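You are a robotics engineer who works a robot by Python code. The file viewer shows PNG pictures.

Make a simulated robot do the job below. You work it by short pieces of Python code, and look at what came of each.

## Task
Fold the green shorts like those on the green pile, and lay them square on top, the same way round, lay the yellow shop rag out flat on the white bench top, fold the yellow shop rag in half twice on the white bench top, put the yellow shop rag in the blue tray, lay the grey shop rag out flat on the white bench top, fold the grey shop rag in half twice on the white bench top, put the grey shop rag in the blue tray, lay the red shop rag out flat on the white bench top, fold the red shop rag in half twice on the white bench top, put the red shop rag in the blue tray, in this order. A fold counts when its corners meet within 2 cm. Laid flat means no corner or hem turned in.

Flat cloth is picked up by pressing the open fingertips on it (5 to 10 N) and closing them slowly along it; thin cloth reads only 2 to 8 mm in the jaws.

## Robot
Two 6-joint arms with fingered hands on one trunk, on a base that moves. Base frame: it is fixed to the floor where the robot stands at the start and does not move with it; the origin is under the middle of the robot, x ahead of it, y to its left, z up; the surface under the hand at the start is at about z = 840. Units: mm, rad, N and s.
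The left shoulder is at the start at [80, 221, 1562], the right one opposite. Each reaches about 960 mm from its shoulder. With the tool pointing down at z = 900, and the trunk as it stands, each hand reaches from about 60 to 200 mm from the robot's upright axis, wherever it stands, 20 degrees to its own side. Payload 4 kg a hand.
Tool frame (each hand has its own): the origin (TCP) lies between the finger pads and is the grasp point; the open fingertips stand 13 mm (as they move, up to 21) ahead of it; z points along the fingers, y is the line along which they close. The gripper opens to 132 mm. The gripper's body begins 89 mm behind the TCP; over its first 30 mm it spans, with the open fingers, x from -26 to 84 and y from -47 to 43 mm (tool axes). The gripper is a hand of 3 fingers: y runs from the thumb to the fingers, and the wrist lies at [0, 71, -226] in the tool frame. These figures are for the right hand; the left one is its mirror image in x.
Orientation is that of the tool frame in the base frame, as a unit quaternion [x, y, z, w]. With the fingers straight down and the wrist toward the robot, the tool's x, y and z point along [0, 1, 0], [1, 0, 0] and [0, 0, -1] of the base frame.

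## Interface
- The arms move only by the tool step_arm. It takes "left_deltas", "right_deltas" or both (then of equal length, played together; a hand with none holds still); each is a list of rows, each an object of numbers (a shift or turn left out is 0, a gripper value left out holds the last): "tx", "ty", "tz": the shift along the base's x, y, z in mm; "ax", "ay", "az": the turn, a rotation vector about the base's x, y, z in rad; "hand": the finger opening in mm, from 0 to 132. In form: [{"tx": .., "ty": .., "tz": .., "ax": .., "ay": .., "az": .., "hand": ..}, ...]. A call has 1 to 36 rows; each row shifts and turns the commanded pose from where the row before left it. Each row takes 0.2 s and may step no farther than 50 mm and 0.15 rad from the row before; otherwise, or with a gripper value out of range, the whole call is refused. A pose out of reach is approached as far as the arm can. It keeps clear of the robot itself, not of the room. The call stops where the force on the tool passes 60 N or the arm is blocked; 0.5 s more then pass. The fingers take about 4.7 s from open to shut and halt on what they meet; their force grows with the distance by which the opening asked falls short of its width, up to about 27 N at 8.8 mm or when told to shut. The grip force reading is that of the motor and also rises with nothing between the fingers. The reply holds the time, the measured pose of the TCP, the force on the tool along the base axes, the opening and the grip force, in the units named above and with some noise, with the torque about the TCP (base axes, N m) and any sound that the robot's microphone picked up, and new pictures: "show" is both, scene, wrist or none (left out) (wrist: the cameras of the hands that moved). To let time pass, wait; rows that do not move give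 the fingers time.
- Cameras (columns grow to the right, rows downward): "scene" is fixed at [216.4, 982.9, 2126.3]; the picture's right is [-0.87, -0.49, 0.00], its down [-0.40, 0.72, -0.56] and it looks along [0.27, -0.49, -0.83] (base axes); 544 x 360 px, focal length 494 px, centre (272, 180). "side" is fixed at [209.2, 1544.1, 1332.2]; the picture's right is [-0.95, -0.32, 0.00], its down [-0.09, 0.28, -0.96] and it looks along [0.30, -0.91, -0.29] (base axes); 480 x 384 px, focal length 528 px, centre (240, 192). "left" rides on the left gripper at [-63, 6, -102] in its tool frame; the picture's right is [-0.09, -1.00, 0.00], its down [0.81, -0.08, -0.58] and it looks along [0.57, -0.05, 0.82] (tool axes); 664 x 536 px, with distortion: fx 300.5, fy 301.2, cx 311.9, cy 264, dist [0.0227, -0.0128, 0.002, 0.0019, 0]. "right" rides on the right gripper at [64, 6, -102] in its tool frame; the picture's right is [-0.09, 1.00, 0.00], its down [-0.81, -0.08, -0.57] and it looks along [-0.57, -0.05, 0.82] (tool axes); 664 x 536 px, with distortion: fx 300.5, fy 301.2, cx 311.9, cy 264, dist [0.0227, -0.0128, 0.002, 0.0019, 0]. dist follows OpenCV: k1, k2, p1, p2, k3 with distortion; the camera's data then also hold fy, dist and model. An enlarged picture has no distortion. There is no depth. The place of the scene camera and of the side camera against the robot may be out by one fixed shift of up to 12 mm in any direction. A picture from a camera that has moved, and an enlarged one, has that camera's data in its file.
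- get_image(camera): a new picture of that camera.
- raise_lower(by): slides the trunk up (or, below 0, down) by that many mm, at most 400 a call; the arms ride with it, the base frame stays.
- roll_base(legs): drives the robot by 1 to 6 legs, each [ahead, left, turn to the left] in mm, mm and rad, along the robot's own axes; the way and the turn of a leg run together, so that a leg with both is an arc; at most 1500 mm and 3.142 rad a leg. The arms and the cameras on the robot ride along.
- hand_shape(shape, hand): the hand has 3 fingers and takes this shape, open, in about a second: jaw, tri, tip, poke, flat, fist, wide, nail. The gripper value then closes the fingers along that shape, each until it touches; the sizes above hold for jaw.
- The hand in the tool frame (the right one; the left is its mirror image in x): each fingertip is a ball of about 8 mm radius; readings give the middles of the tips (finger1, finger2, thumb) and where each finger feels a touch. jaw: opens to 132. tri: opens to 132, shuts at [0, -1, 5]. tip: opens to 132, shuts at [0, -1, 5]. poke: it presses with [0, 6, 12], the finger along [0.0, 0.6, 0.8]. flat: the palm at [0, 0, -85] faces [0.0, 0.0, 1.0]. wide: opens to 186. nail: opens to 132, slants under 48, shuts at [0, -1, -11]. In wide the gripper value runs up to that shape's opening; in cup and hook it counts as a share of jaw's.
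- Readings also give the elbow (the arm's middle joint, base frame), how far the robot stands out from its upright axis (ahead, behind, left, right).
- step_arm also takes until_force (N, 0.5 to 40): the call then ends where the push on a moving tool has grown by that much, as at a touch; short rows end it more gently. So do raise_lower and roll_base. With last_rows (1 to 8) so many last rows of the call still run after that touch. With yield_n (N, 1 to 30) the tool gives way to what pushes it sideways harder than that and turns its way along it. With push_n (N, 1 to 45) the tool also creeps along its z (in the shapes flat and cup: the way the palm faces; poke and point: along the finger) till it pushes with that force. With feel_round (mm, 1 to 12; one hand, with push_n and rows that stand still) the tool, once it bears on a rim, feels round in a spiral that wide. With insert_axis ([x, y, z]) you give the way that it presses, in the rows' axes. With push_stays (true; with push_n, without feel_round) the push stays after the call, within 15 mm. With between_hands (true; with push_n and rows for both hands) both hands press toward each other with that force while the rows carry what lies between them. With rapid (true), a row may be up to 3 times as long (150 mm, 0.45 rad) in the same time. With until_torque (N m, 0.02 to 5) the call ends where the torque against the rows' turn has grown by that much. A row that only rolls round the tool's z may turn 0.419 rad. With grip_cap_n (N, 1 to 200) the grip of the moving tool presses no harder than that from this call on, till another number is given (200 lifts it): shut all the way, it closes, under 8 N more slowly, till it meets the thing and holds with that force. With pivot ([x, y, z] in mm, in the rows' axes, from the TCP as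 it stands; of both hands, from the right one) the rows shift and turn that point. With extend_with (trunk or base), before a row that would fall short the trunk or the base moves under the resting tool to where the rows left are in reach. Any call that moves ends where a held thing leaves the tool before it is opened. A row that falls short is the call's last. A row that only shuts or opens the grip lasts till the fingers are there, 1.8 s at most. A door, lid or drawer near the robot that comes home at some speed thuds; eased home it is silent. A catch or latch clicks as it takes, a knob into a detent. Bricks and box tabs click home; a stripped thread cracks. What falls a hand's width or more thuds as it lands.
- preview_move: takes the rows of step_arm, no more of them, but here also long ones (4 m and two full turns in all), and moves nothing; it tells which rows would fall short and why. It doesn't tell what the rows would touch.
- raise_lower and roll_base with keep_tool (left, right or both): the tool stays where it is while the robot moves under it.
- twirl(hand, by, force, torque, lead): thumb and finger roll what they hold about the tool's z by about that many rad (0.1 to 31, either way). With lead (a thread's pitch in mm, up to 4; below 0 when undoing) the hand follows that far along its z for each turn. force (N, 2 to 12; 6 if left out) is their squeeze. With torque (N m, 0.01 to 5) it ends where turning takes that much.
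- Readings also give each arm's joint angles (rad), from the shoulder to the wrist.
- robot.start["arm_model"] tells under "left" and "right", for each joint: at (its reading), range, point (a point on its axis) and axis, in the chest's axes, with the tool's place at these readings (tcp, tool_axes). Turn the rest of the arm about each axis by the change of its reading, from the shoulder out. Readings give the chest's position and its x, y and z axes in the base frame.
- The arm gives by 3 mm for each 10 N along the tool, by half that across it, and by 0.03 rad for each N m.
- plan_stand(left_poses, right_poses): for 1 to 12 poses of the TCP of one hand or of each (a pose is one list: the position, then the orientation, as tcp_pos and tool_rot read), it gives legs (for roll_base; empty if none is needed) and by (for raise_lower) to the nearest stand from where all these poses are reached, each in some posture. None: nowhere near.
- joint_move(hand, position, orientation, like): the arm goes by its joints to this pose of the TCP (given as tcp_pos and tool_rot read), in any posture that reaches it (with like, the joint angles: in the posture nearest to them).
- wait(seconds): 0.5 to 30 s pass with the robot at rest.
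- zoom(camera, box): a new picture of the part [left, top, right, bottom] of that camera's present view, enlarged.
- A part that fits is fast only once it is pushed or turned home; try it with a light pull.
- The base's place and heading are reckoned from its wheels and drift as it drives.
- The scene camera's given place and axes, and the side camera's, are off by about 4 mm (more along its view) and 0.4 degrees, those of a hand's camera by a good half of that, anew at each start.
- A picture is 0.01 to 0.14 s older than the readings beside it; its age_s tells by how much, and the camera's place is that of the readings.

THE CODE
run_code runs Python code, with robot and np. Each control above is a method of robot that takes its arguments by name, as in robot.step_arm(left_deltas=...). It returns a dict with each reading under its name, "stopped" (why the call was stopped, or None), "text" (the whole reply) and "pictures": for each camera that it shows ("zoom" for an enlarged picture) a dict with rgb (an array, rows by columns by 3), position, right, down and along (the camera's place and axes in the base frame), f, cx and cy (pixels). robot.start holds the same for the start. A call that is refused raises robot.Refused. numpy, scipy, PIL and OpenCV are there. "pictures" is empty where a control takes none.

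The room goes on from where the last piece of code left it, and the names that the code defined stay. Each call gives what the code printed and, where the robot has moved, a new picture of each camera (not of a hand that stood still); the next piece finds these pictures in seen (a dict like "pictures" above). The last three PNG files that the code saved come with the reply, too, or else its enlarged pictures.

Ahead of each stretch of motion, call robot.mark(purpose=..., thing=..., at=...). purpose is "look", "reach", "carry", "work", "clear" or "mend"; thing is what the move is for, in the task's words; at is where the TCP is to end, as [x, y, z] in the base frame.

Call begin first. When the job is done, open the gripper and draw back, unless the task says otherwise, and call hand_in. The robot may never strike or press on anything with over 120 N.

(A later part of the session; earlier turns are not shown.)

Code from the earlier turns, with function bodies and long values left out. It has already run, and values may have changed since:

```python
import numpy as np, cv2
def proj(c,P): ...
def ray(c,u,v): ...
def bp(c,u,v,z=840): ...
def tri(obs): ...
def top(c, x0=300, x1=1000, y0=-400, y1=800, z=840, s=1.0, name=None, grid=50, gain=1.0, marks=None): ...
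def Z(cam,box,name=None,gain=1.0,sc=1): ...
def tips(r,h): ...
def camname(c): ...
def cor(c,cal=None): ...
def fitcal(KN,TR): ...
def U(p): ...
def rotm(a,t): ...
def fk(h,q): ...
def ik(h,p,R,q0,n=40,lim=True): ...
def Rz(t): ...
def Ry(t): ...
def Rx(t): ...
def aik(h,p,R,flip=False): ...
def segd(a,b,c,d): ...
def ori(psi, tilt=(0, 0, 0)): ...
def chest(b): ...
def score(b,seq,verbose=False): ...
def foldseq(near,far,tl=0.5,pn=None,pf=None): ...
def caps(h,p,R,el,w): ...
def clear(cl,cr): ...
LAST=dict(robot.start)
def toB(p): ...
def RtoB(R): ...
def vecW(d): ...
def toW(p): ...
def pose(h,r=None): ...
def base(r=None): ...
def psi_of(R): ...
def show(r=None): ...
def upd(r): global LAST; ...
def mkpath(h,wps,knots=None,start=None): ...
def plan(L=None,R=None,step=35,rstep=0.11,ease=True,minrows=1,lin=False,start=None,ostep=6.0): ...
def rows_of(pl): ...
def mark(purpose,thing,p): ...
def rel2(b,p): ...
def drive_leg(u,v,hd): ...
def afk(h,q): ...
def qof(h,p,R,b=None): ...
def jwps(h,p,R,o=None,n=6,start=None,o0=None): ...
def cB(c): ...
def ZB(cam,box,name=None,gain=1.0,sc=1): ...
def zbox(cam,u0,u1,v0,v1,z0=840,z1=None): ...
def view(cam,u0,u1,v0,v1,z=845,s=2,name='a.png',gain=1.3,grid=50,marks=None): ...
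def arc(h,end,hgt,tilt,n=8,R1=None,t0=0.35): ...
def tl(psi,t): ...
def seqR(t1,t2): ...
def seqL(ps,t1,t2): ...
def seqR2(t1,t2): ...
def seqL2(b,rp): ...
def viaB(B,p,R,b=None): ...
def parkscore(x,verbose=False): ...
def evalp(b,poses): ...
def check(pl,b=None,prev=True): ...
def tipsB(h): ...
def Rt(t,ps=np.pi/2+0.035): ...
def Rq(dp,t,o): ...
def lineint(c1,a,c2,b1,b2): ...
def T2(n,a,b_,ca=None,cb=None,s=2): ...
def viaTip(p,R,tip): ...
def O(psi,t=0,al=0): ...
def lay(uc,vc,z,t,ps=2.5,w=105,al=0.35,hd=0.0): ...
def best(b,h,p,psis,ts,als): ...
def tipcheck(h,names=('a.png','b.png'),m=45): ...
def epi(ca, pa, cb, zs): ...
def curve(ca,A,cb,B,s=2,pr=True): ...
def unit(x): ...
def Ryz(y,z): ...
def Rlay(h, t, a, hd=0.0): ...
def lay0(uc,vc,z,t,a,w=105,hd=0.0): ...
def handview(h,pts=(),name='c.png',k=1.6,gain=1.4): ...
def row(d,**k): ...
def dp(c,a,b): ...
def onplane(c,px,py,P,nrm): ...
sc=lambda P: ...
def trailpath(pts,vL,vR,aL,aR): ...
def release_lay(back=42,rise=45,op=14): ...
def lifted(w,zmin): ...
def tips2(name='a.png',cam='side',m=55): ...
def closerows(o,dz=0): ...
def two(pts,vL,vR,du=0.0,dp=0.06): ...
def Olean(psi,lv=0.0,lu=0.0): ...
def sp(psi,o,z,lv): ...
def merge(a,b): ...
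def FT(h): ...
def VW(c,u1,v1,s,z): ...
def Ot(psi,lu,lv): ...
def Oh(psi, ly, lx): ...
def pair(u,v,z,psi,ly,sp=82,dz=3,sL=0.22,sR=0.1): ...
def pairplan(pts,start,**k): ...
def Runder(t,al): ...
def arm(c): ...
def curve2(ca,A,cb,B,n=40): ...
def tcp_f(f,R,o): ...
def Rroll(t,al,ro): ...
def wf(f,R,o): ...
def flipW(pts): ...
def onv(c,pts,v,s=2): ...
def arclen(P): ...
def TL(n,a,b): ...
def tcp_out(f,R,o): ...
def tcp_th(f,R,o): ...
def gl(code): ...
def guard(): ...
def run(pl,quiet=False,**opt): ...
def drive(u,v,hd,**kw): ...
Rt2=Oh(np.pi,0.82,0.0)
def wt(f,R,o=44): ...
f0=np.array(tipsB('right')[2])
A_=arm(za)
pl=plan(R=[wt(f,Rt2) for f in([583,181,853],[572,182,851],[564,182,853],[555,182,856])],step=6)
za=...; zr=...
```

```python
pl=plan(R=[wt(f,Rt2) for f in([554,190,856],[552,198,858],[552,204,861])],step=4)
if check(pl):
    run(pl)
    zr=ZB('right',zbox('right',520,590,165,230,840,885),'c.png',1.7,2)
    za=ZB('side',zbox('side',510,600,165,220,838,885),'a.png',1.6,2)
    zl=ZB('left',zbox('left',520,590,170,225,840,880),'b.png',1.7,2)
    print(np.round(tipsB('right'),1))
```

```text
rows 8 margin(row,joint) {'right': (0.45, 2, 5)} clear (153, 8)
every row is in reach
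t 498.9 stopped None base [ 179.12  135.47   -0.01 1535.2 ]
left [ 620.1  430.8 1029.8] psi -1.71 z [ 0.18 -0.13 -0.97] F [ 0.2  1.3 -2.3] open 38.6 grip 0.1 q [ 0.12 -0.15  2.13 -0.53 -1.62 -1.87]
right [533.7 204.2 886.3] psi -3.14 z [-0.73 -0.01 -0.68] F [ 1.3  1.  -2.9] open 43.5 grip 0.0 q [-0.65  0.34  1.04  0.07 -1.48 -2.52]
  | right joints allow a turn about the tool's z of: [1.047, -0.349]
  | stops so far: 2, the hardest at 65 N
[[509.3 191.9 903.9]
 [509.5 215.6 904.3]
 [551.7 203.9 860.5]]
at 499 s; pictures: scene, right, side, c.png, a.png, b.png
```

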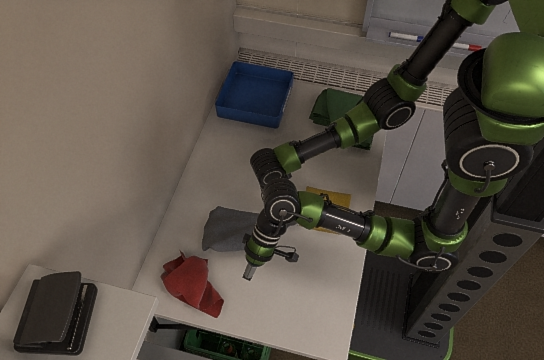

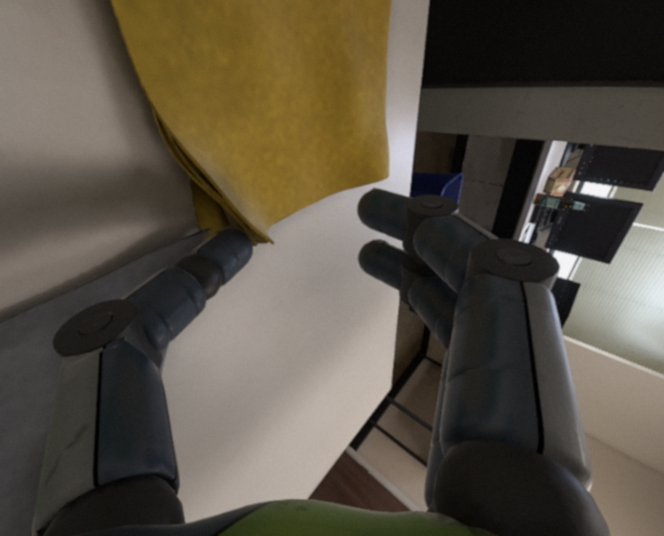

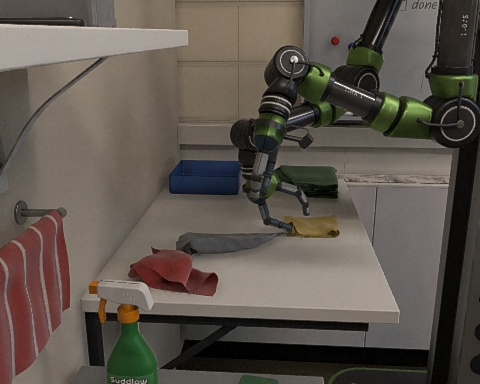

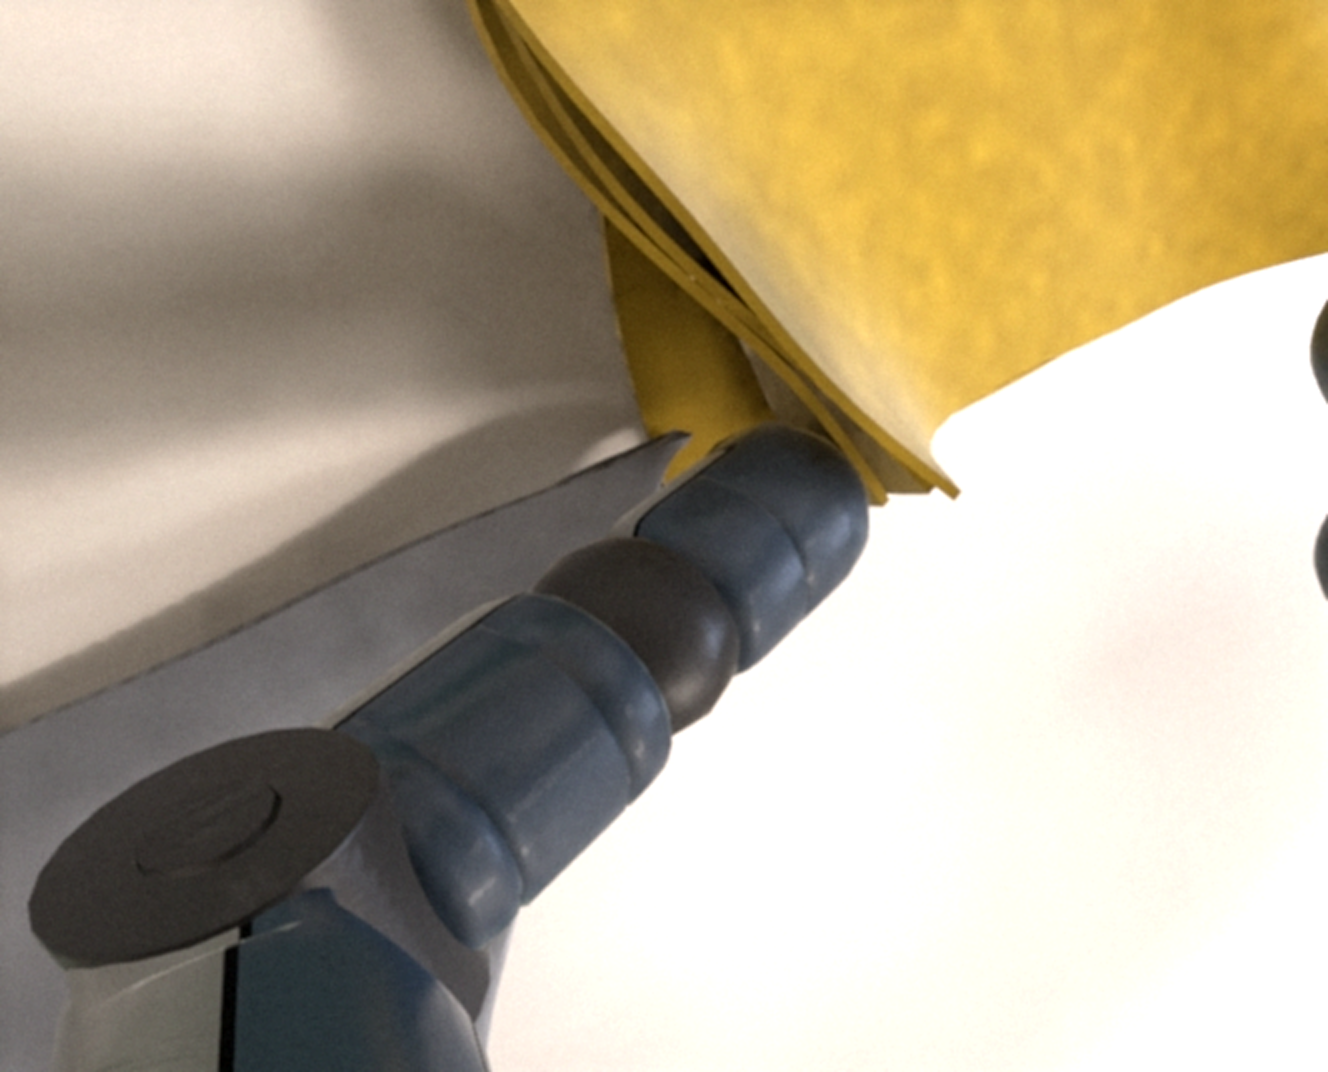

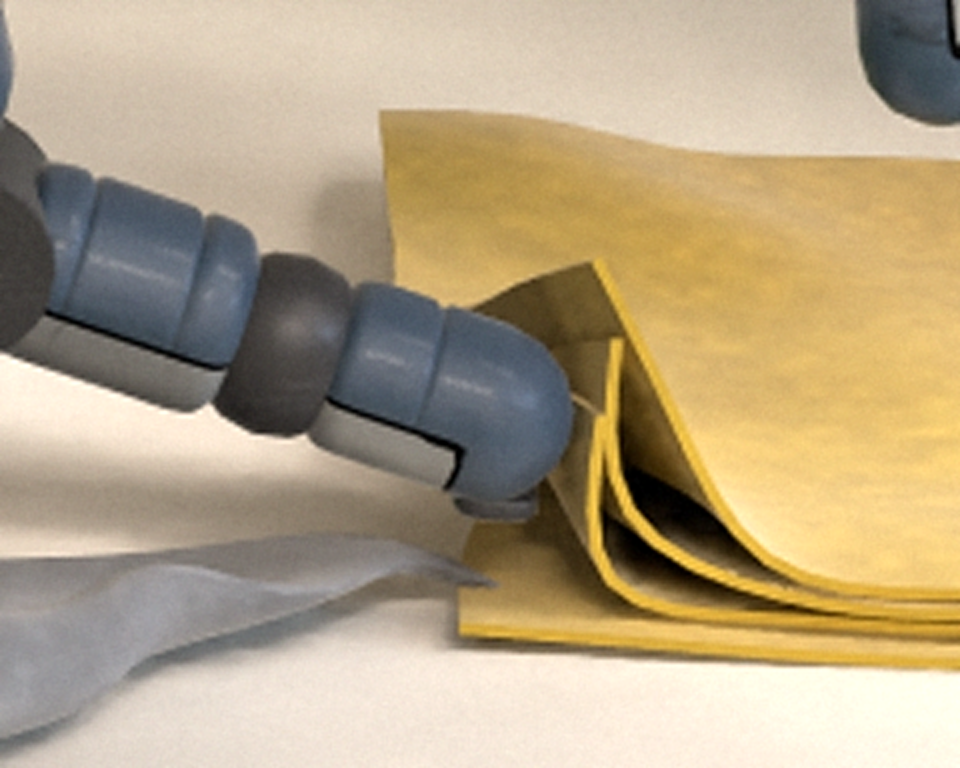

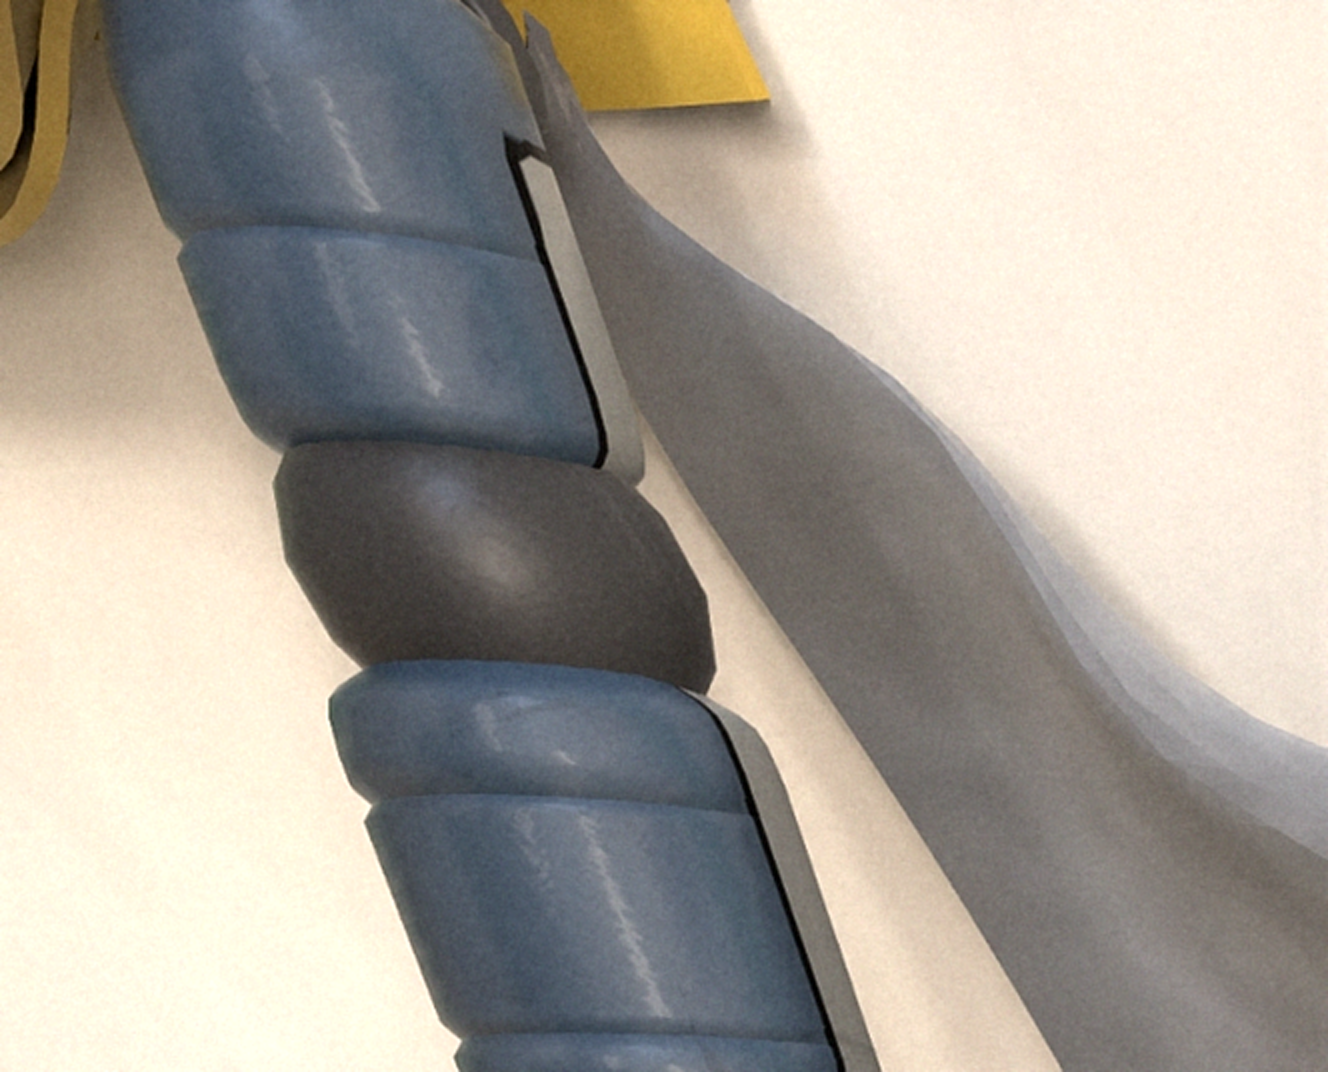

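```python
Rt4=Oh(np.pi,0.55,0.0)
pl=plan(R=[wt([560,207,860],Rt2),wt([572,209,862],Rt2),wt([584,208,874],Oh(np.pi,0.7,0)),wt([580,206,890],Rt4)],step=6)
if check(pl):
    run(pl)
    zr=ZB('right',zbox('right',520,590,165,230,840,885),'c.png',1.7,2)
    za=ZB('side',zbox('side',510,600,165,220,838,885),'a.png',1.6,2)
    print(np.round(tipsB('right'),1))
```

```text
rows 11 margin(row,joint) {'right': (0.45, 5, 5)} clear (119, 11)
every row is in reach
t 501.5 stopped None base [ 178.63  135.18   -0.01 1535.2 ]
left [ 620.   430.6 1029.8] psi -1.71 z [ 0.18 -0.13 -0.97] F [ 0.4 -0.  -2.2] open 38.6 grip 0.0 q [ 0.12 -0.15  2.12 -0.53 -1.62 -1.87]
right [555.4 205.8 910.2] psi 3.14 z [-0.53  0.   -0.85] F [ 2.3  1.5 -2.5] open 43.5 grip 0.0 q [-0.7   0.22  1.35 -0.09 -1.46 -2.44]
  | right joints allow a turn about the tool's z of: [1.222, -0.524]
  | stops so far: 2, the hardest at 65 N
[[527.1 193.9 920.8]
 [527.4 217.6 921.3]
 [579.5 205.3 889.9]]
at 502 s; pictures: scene, right, side, c.png, a.png
```

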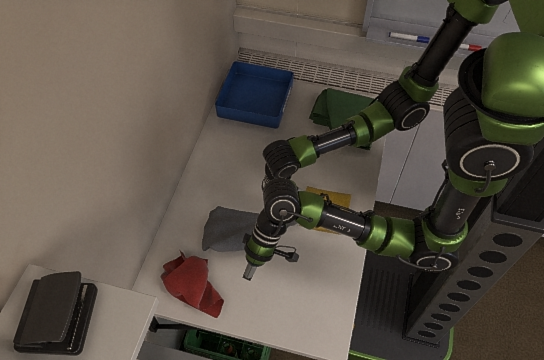

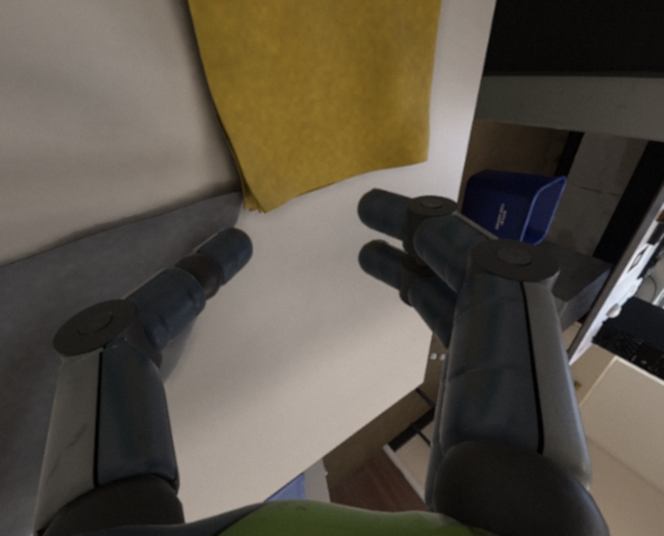

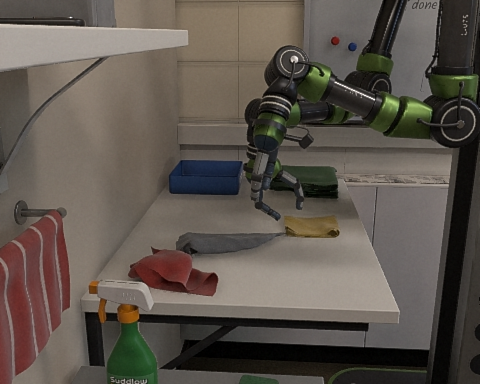

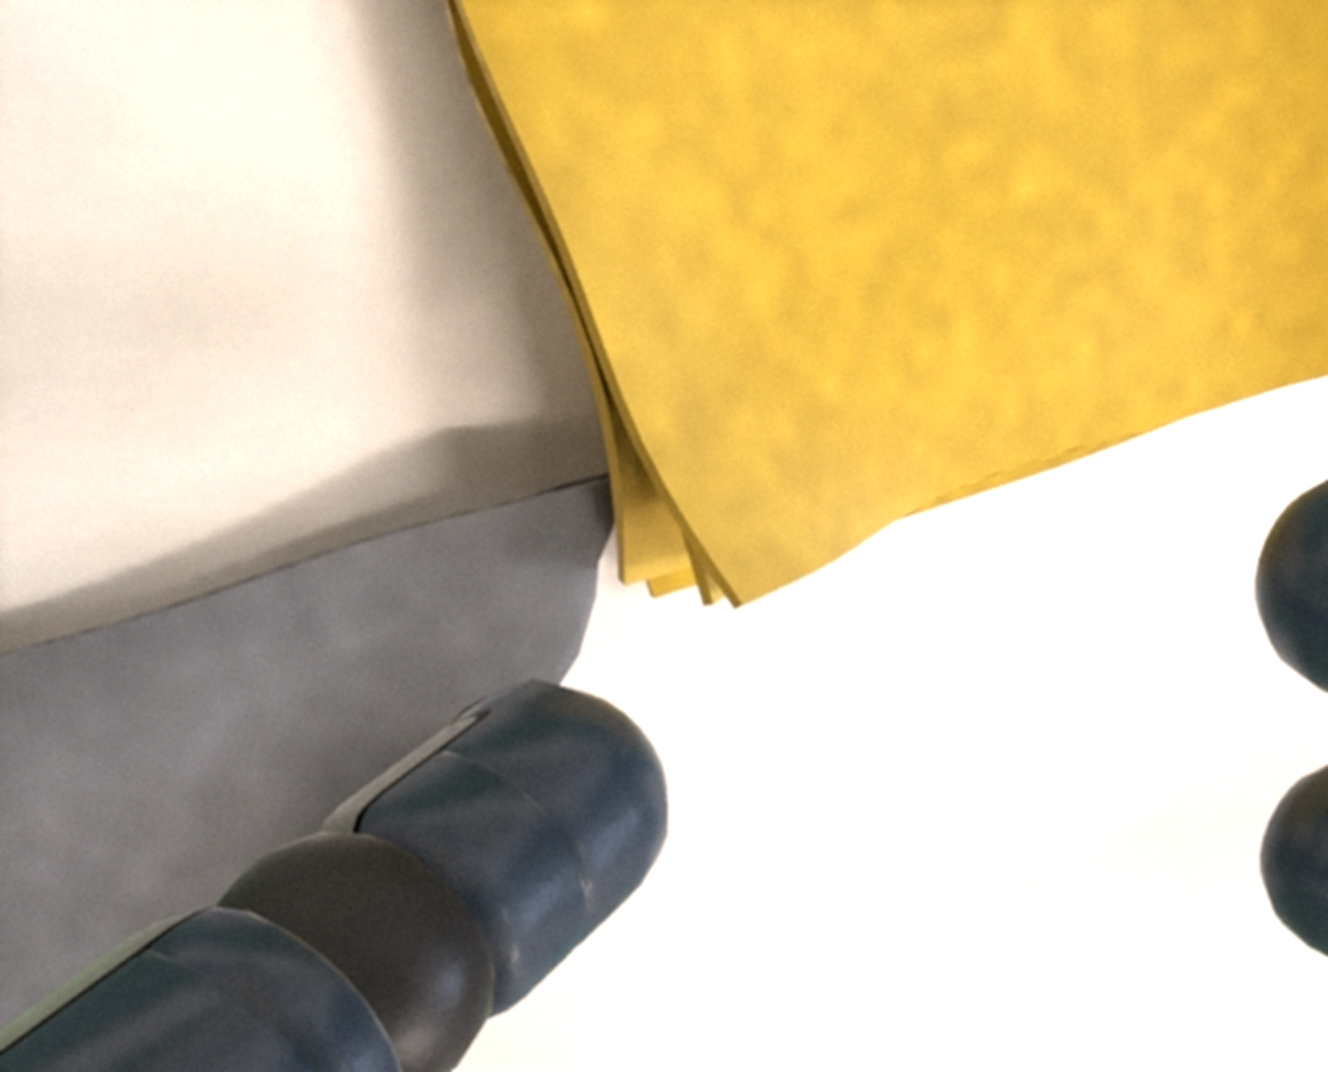

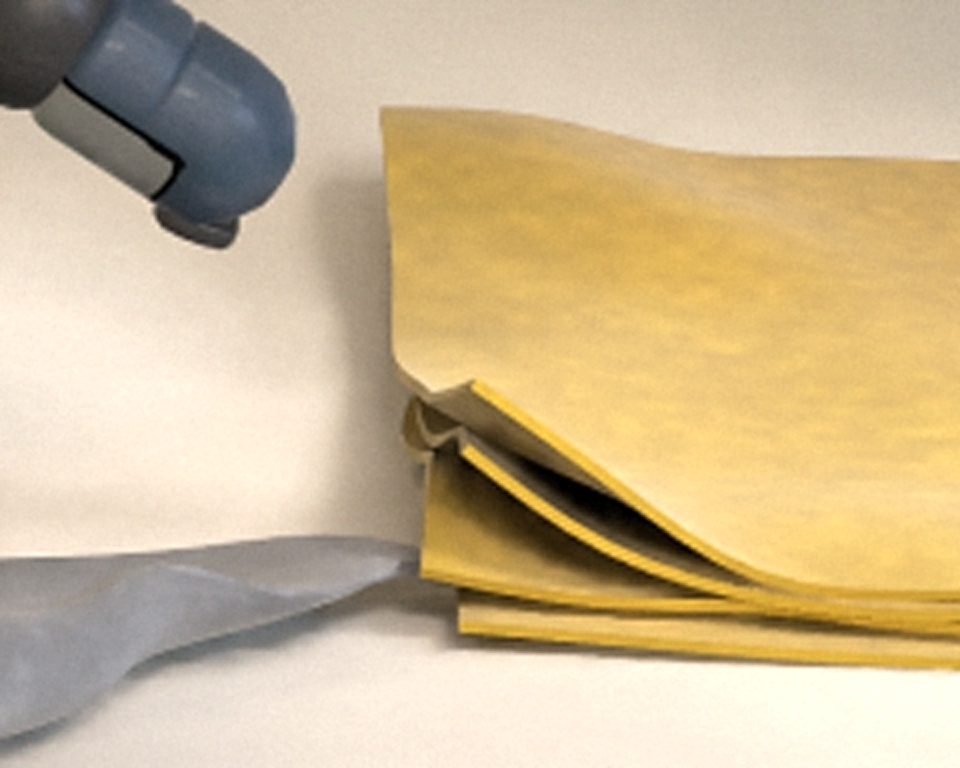

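```python
A_=arm(za)
pA=T2('A',(460,630),(652,597),A_,zr);pTh=T2('Th',(463,450),(706,604),A_,zr);pT=T2('T',(474,384),(737,605),A_,zr);pW=T2('W',(421,574),(622,583),A_,zr)
Rp=Oh(np.pi,-0.2,0.0)
def tcp_fin(f,R,o,x): return np.array(f,float)-R@np.array([x,o/2+8,5])
W_=[(tcp_fin(f,Rp,19,-12),Rp,19) for f in[(pT[0]-8,pT[1]-2,892),(pT[0]-4,pT[1]-1,873),(pT[0]+1,pT[1]+0,859)]]
pl=plan(R=W_,step=10,rstep=0.1)
if check(pl):
    mark('work','yellow shop rag',W_[-1][0])
    run(pl,quiet=True)
    r=upd(robot.step_arm(right_deltas=[row([0,0,-1.5])]*7,until_force=8));show()
    upd(robot.wait(seconds=2.0))
    za=ZB('side',zbox('side',510,600,165,220,838,885),'a.png',1.6,2)
    zr=ZB('right',zbox('right',520,590,165,230,840,865),'c.png',1.7,2)
    print(np.round(tipsB('right'),1),FT('right'))
```

```text
A [555.7 213.6 842.6] [1.4, 1.4]
Th [555.8 208.3 859.5] [1.4, 1.4]
T [555.  206.4 865.8] [1.5, 1.5]
W [559.6 209.3 846.8] [1.4, 1.4]
rows 13 margin(row,joint) {'right': (0.55, 0, 5)} clear (108, 8)
every row is in reach
t 506.5 stopped None base [ 177.22  134.93   -0.01 1535.2 ]
left [ 619.7  430.5 1029.9] psi -1.71 z [ 0.18 -0.13 -0.97] F [ 0.7  0.1 -2.2] open 38.6 grip 0.1 q [ 0.12 -0.15  2.12 -0.53 -1.62 -1.87]
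right [571.6 194.  859.1] psi -3.14 z [ 0.2   0.   -0.98] F [-0.9  0.   7.6] open 18.9 grip 0.1 q [-0.95 -0.06  1.47 -0.86 -0.98 -1.86]
  | right joints allow a turn about the tool's z of: [5.411, -0.698]
  | stops so far: 2, the hardest at 65 N
[[557.  182.5 851.3]
 [556.8 206.  851.7]
 [592.  194.  858.6]] (array([ 0.16877835, -0.14667607,  7.7       ]), array([-0.00884091,  0.12618177, -0.02      ]))
at 508 s; pictures: scene, right, side, a.png, c.png
```

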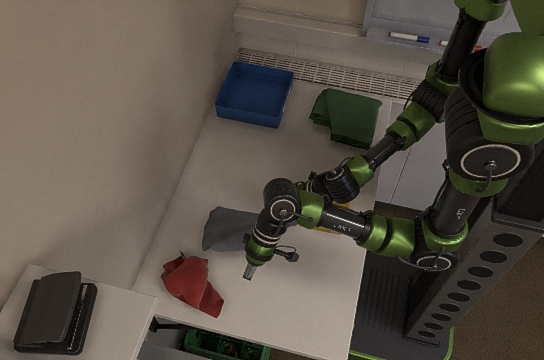

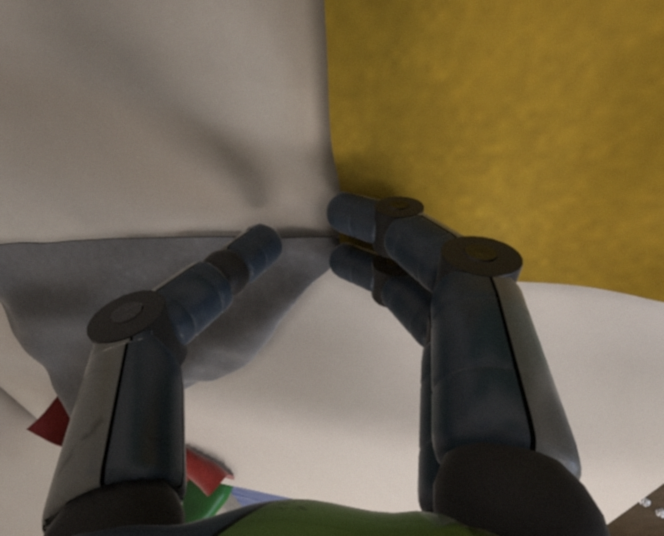

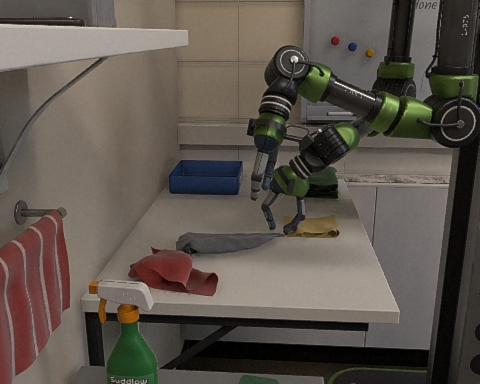

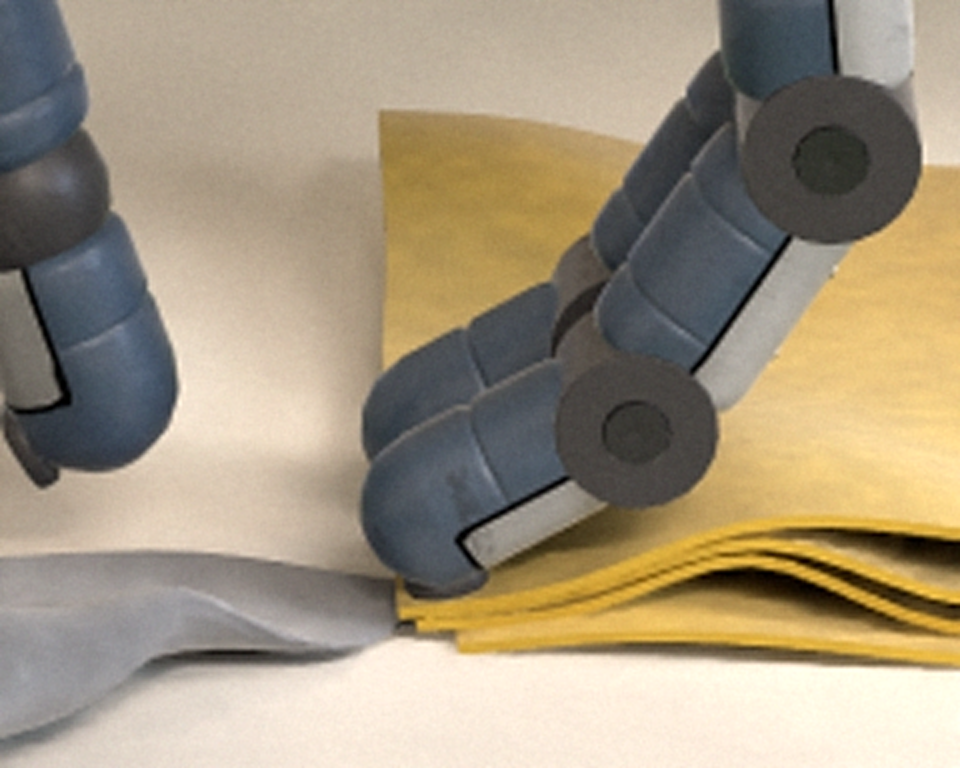

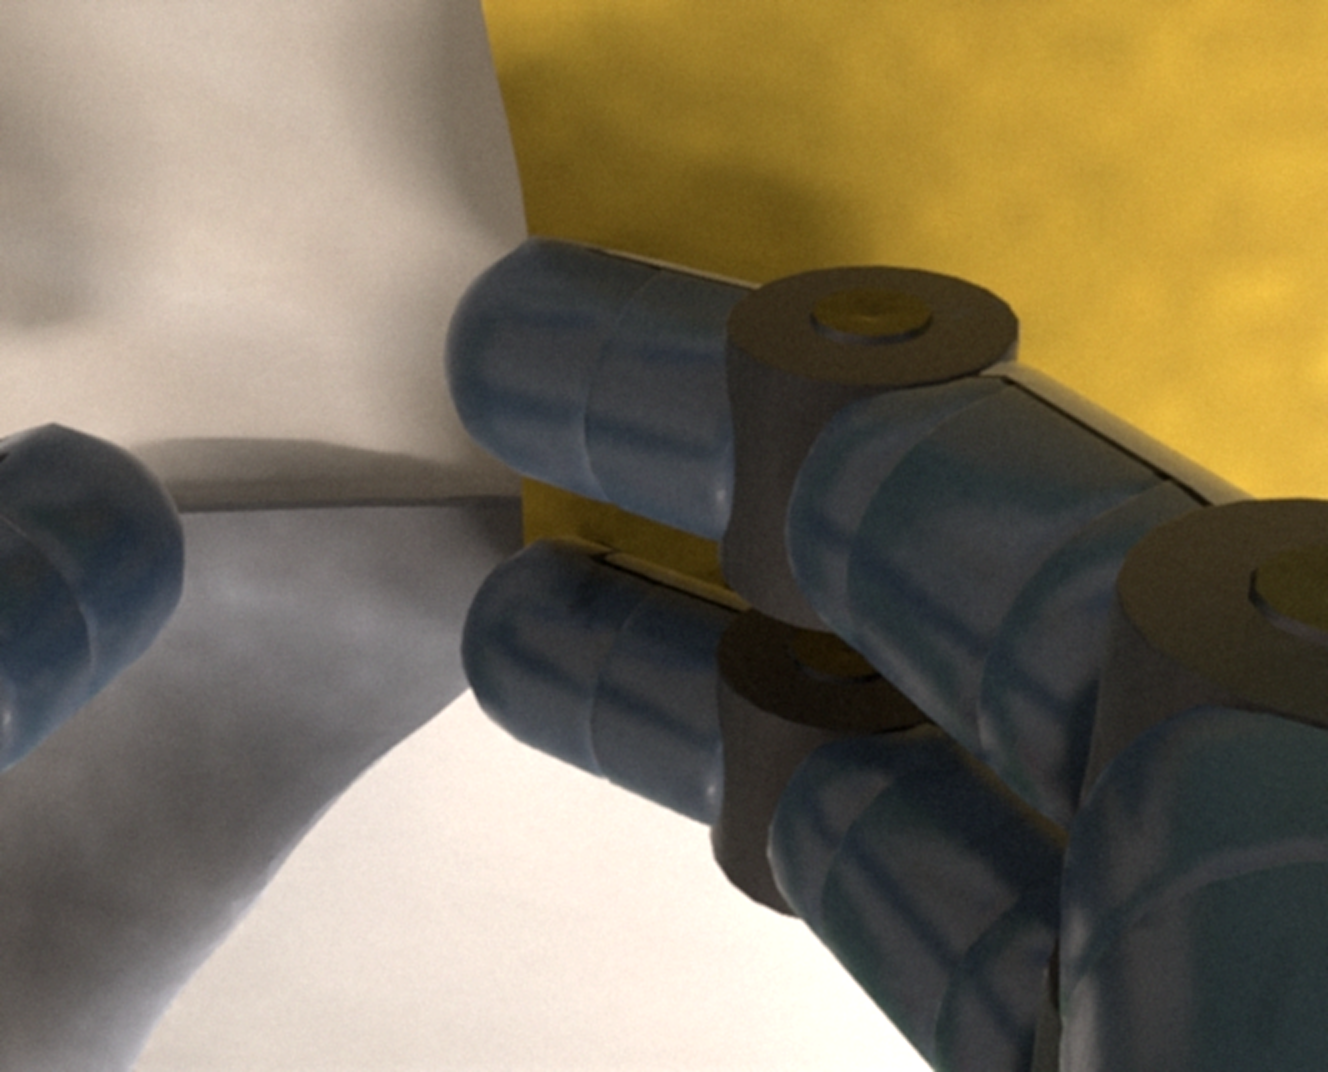

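```python
Rpk=Oh(2.36,0.0,0.0)
pl=plan(R=[((571,194,882),Rp,22),((560,190,925),Oh(2.8,-0.1,0),34),((548,186,935),Rpk,44)],step=14)
if check(pl):
    mark('clear','yellow shop rag',(548,186,935))
    run(pl,quiet=True)
    upd(robot.wait(seconds=2.0));show()
    za=ZB('side',zbox('side',510,600,165,220,838,885),'a.png',1.6,2)
    zr=ZB('right',zbox('right',520,590,165,230,840,865),'c.png',1.7,2)
    zs=ZB('side',zbox('side',410,590,70,220,838,880),'b.png',1.5,2)
```

```text
rows 11 margin(row,joint) {'right': (0.28, 11, 4)} clear (68, 10)
every row is in reach
t 513.3 stopped None base [ 178.34  135.26   -0.01 1535.2 ]
left [ 620.1  430.7 1029.8] psi -1.71 z [ 0.18 -0.13 -0.97] F [ 0.4  0.5 -2.2] open 38.6 grip 0.1 q [ 0.12 -0.15  2.12 -0.53 -1.62 -1.87]
right [547.8 186.  932. ] psi 2.37 z [ 0.   -0.01 -1.  ] F [-0.1 -0.1 -0.8] open 42.6 grip 0.0 q [-0.94  0.06  1.61 -0.71 -1.73 -1.53]
  | stops so far: 2, the hardest at 65 N
at 513 s; pictures: scene, right, side, a.png, c.png, b.png
```

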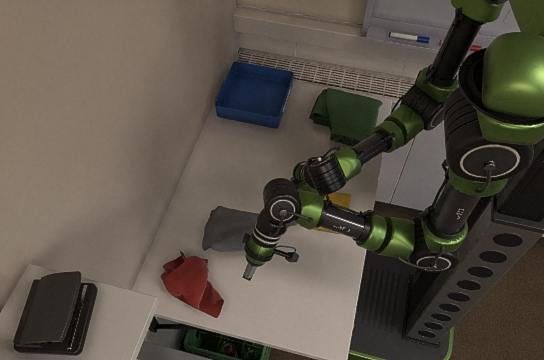

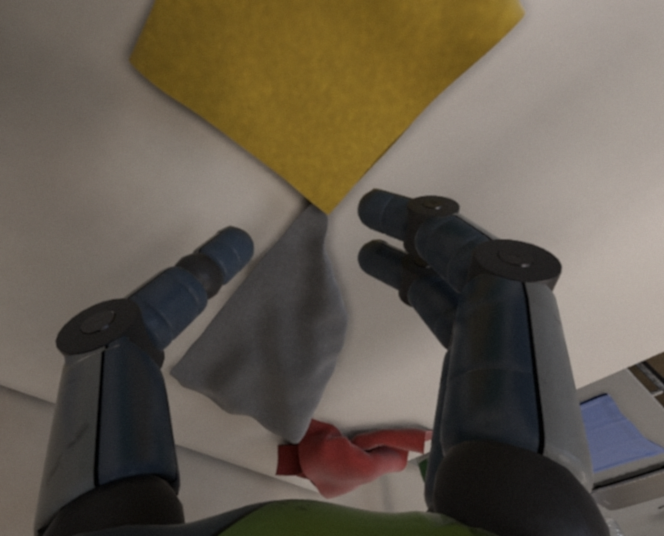

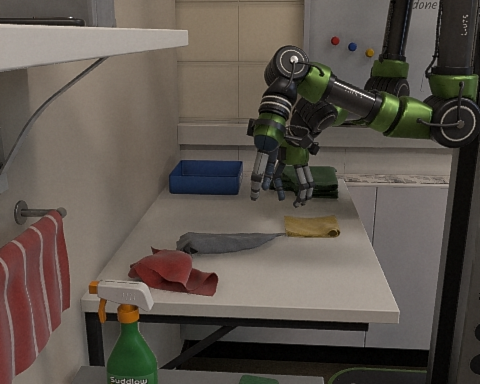

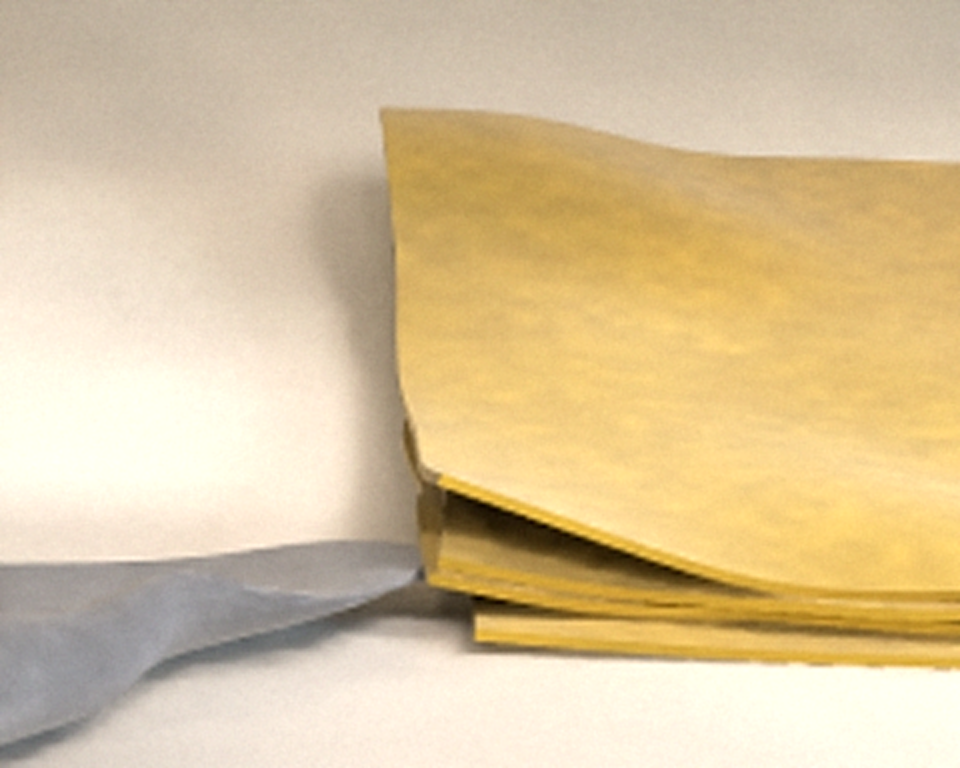

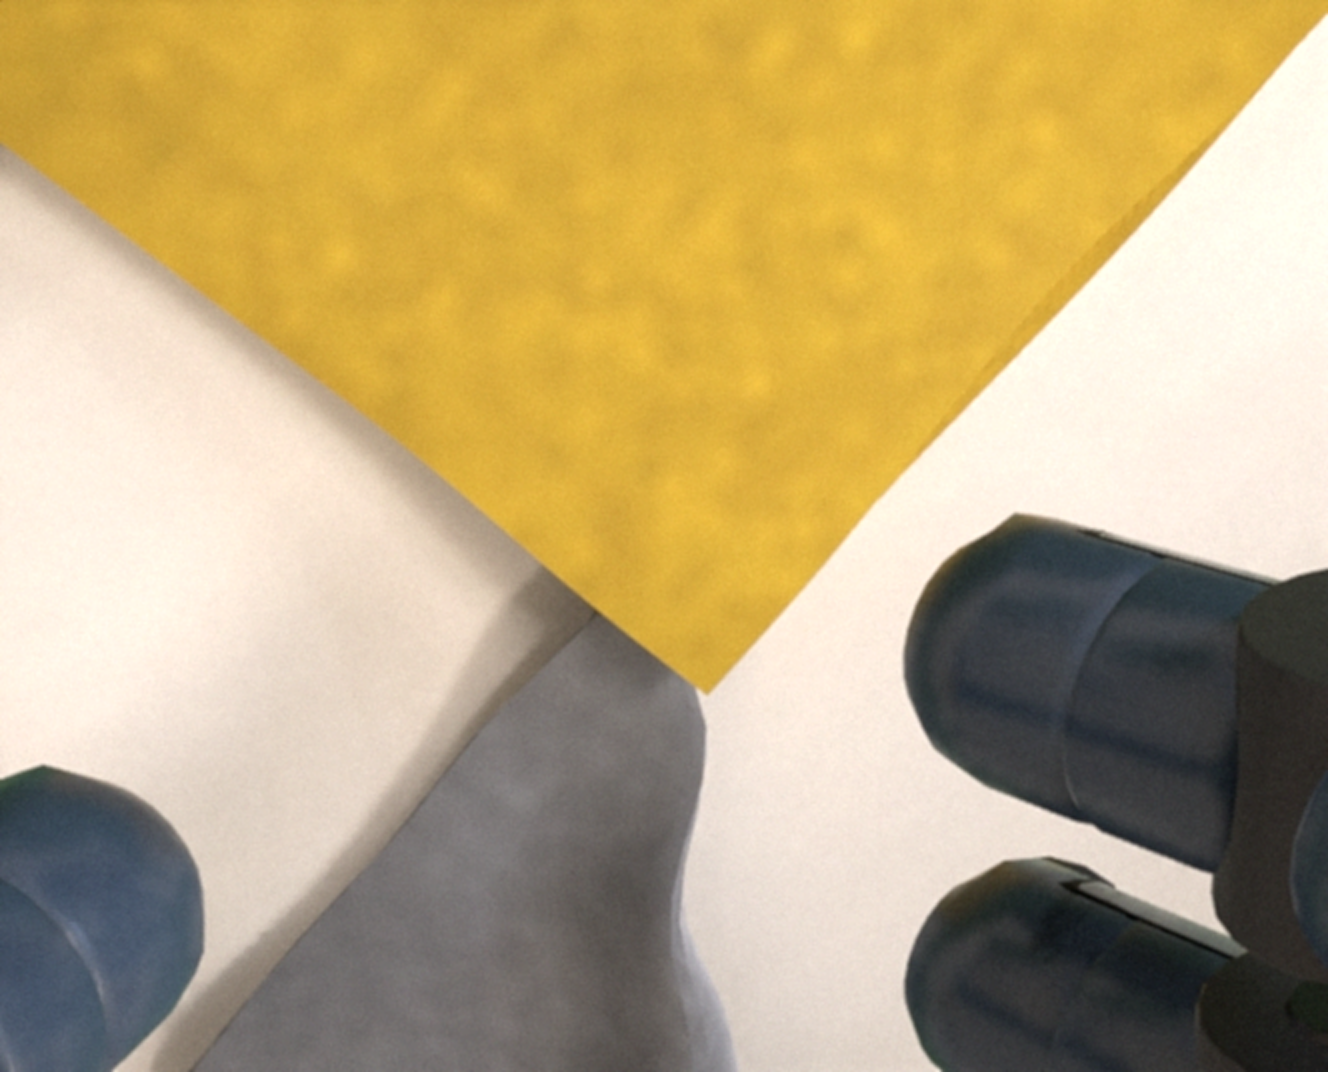

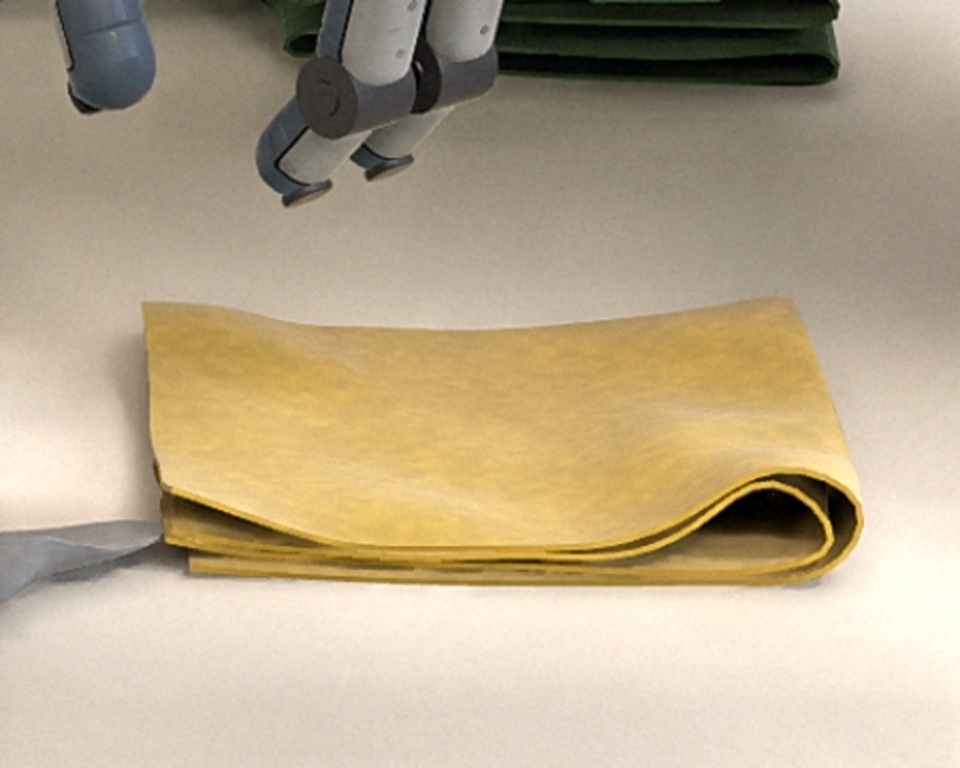

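```python
A_=arm(za)
pT=T2('T',(438,480),(708,694),A_,zr)
print('A',onv(A_,[(475,638)],215).round(1),'W',onv(A_,[(426,578)],210).round(1))
cr=cB(robot.get_image(camera='right')['pictures']['right'])
print(bp(cr,130,62,855).round(0),bp(cr,524,15,856).round(0),LAST['right_fingertips'])
pc=np.array([558-31,211-31,872.0])
Rpk=Oh(2.36,-0.01,0.0)
pl=plan(R=[(pc+[3,1,20],Rpk,50),(pc-[0,0,6],Rpk,50)],step=16)
if check(pl):
    mark('reach','yellow shop rag',pc-[0,0,14])
    run(pl,quiet=True)
    r=upd(robot.step_arm(right_deltas=[row([0,0,-2])]*9,until_force=11));show()
    print(np.round(tipsB('right'),1),FT('right'))
    za=ZB('side',zbox('side',480,590,150,225,838,885),'a.png',1.6,2)
```

```text
T [557.8 207.9 856.9] [0.9, 0.9]
A [[552.9 215.  842.8]] W [[557.8 210.  847. ]]
[562.  78. 855.] [428. 209. 856.] [[11.3, 30.2, 5.0], [-12.1, 29.5, 5.5], [0.4, -31.6, 4.1]]
rows 7 margin(row,joint) {'right': (0.29, 0, 4)} clear (69, 0)
every row is in reach
t 517.1 stopped stopped in row 8 (right hand): the force on the tool changed by as much as was asked; the commanded pose now lies on the row's line, as far along as the tool got base [ 178.41  135.14   -0.01 1535.1 ]
left [ 620.5  430.6 1029.6] psi -1.71 z [ 0.18 -0.13 -0.97] F [ 0.1  0.6 -2.2] open 38.6 grip 0.1 q [ 0.12 -0.15  2.12 -0.53 -1.62 -1.87]
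right [527.4 180.6 858. ] psi 2.36 z [-0. -0. -1.] F [-0.6 -1.   3.6] open 50.1 grip 0.1 q [-0.97  0.04  1.41 -0.69 -1.59 -1.36]
  | right joints allow a turn about the tool's z of: [0.873, -1.396]
  | stops so far: 2, the hardest at 65 N
  | stopped in row 8 (right hand): the force on the tool changed by as much as was asked; the commanded pose now lies on the row's line, as far along as the tool got
[[495.2 195.8 854.1]
 [512.9 213.2 852.6]
 [551.5 156.8 854.4]] (array([-0.56460202, -0.9905678 ,  3.6       ]), array([0.05838918, 0.02628124, 0.01      ]))
at 517 s; pictures: scene, right, side, a.png
```

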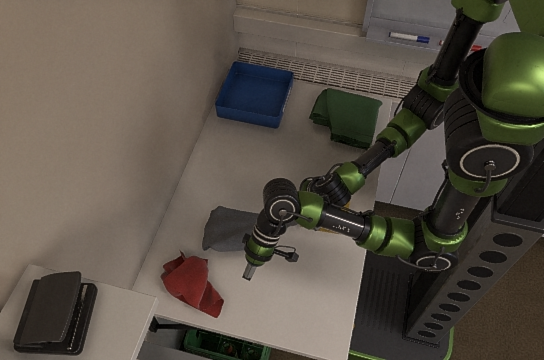

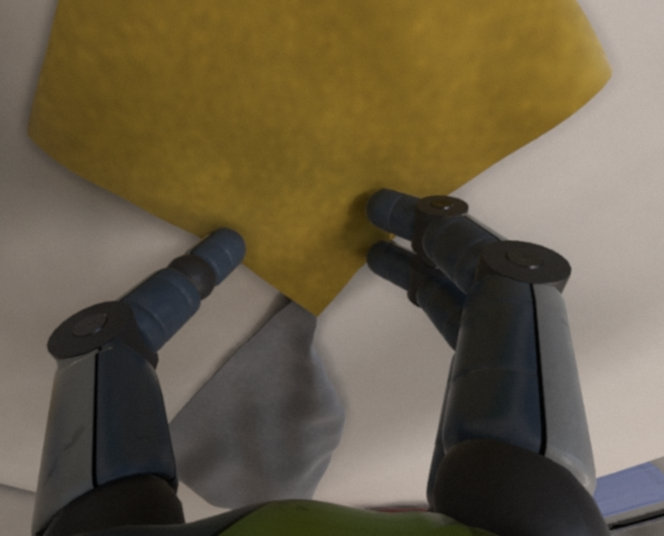

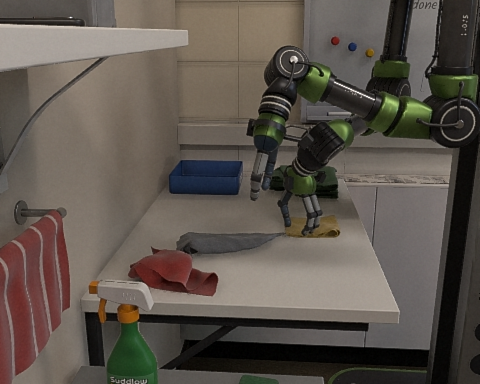

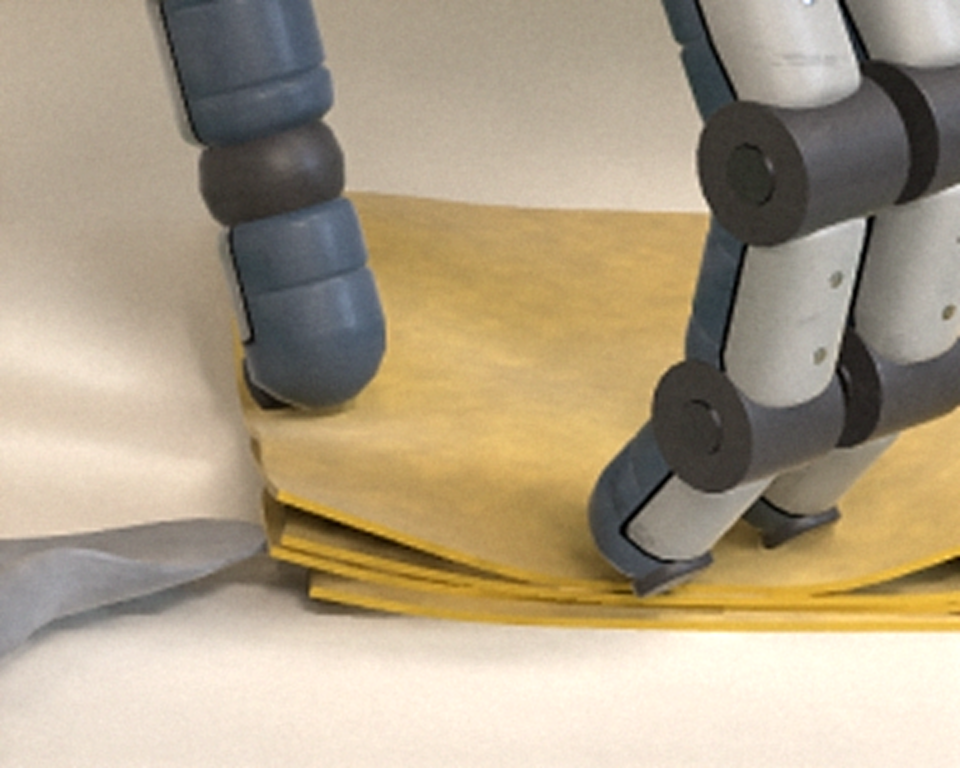

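```python
p,R=pose('right')
ax=vecW(np.cross([0,0,-1.0],R[:,1]))*0.012
r=upd(robot.step_arm(right_deltas=[row([0,0,-2.4],ax=round(float(ax[0]),4),ay=round(float(ax[1]),4)),row([0,0,0]),row([0,0,0])]))
F_,T_=FT('right');print(F_,T_,'lever along y',(np.array([-T_[1],T_[0]])/F_[2]*1000)@R[:2,1],pose('right')[0])
```

```text
[-0.83022691 -0.81897697  6.4       ] [0.08744315 0.01880681 0.04      ] lever along y 11.71749273818068 [527.44398485 180.19715734 857.4       ]
at 518 s; pictures: scene, side
```

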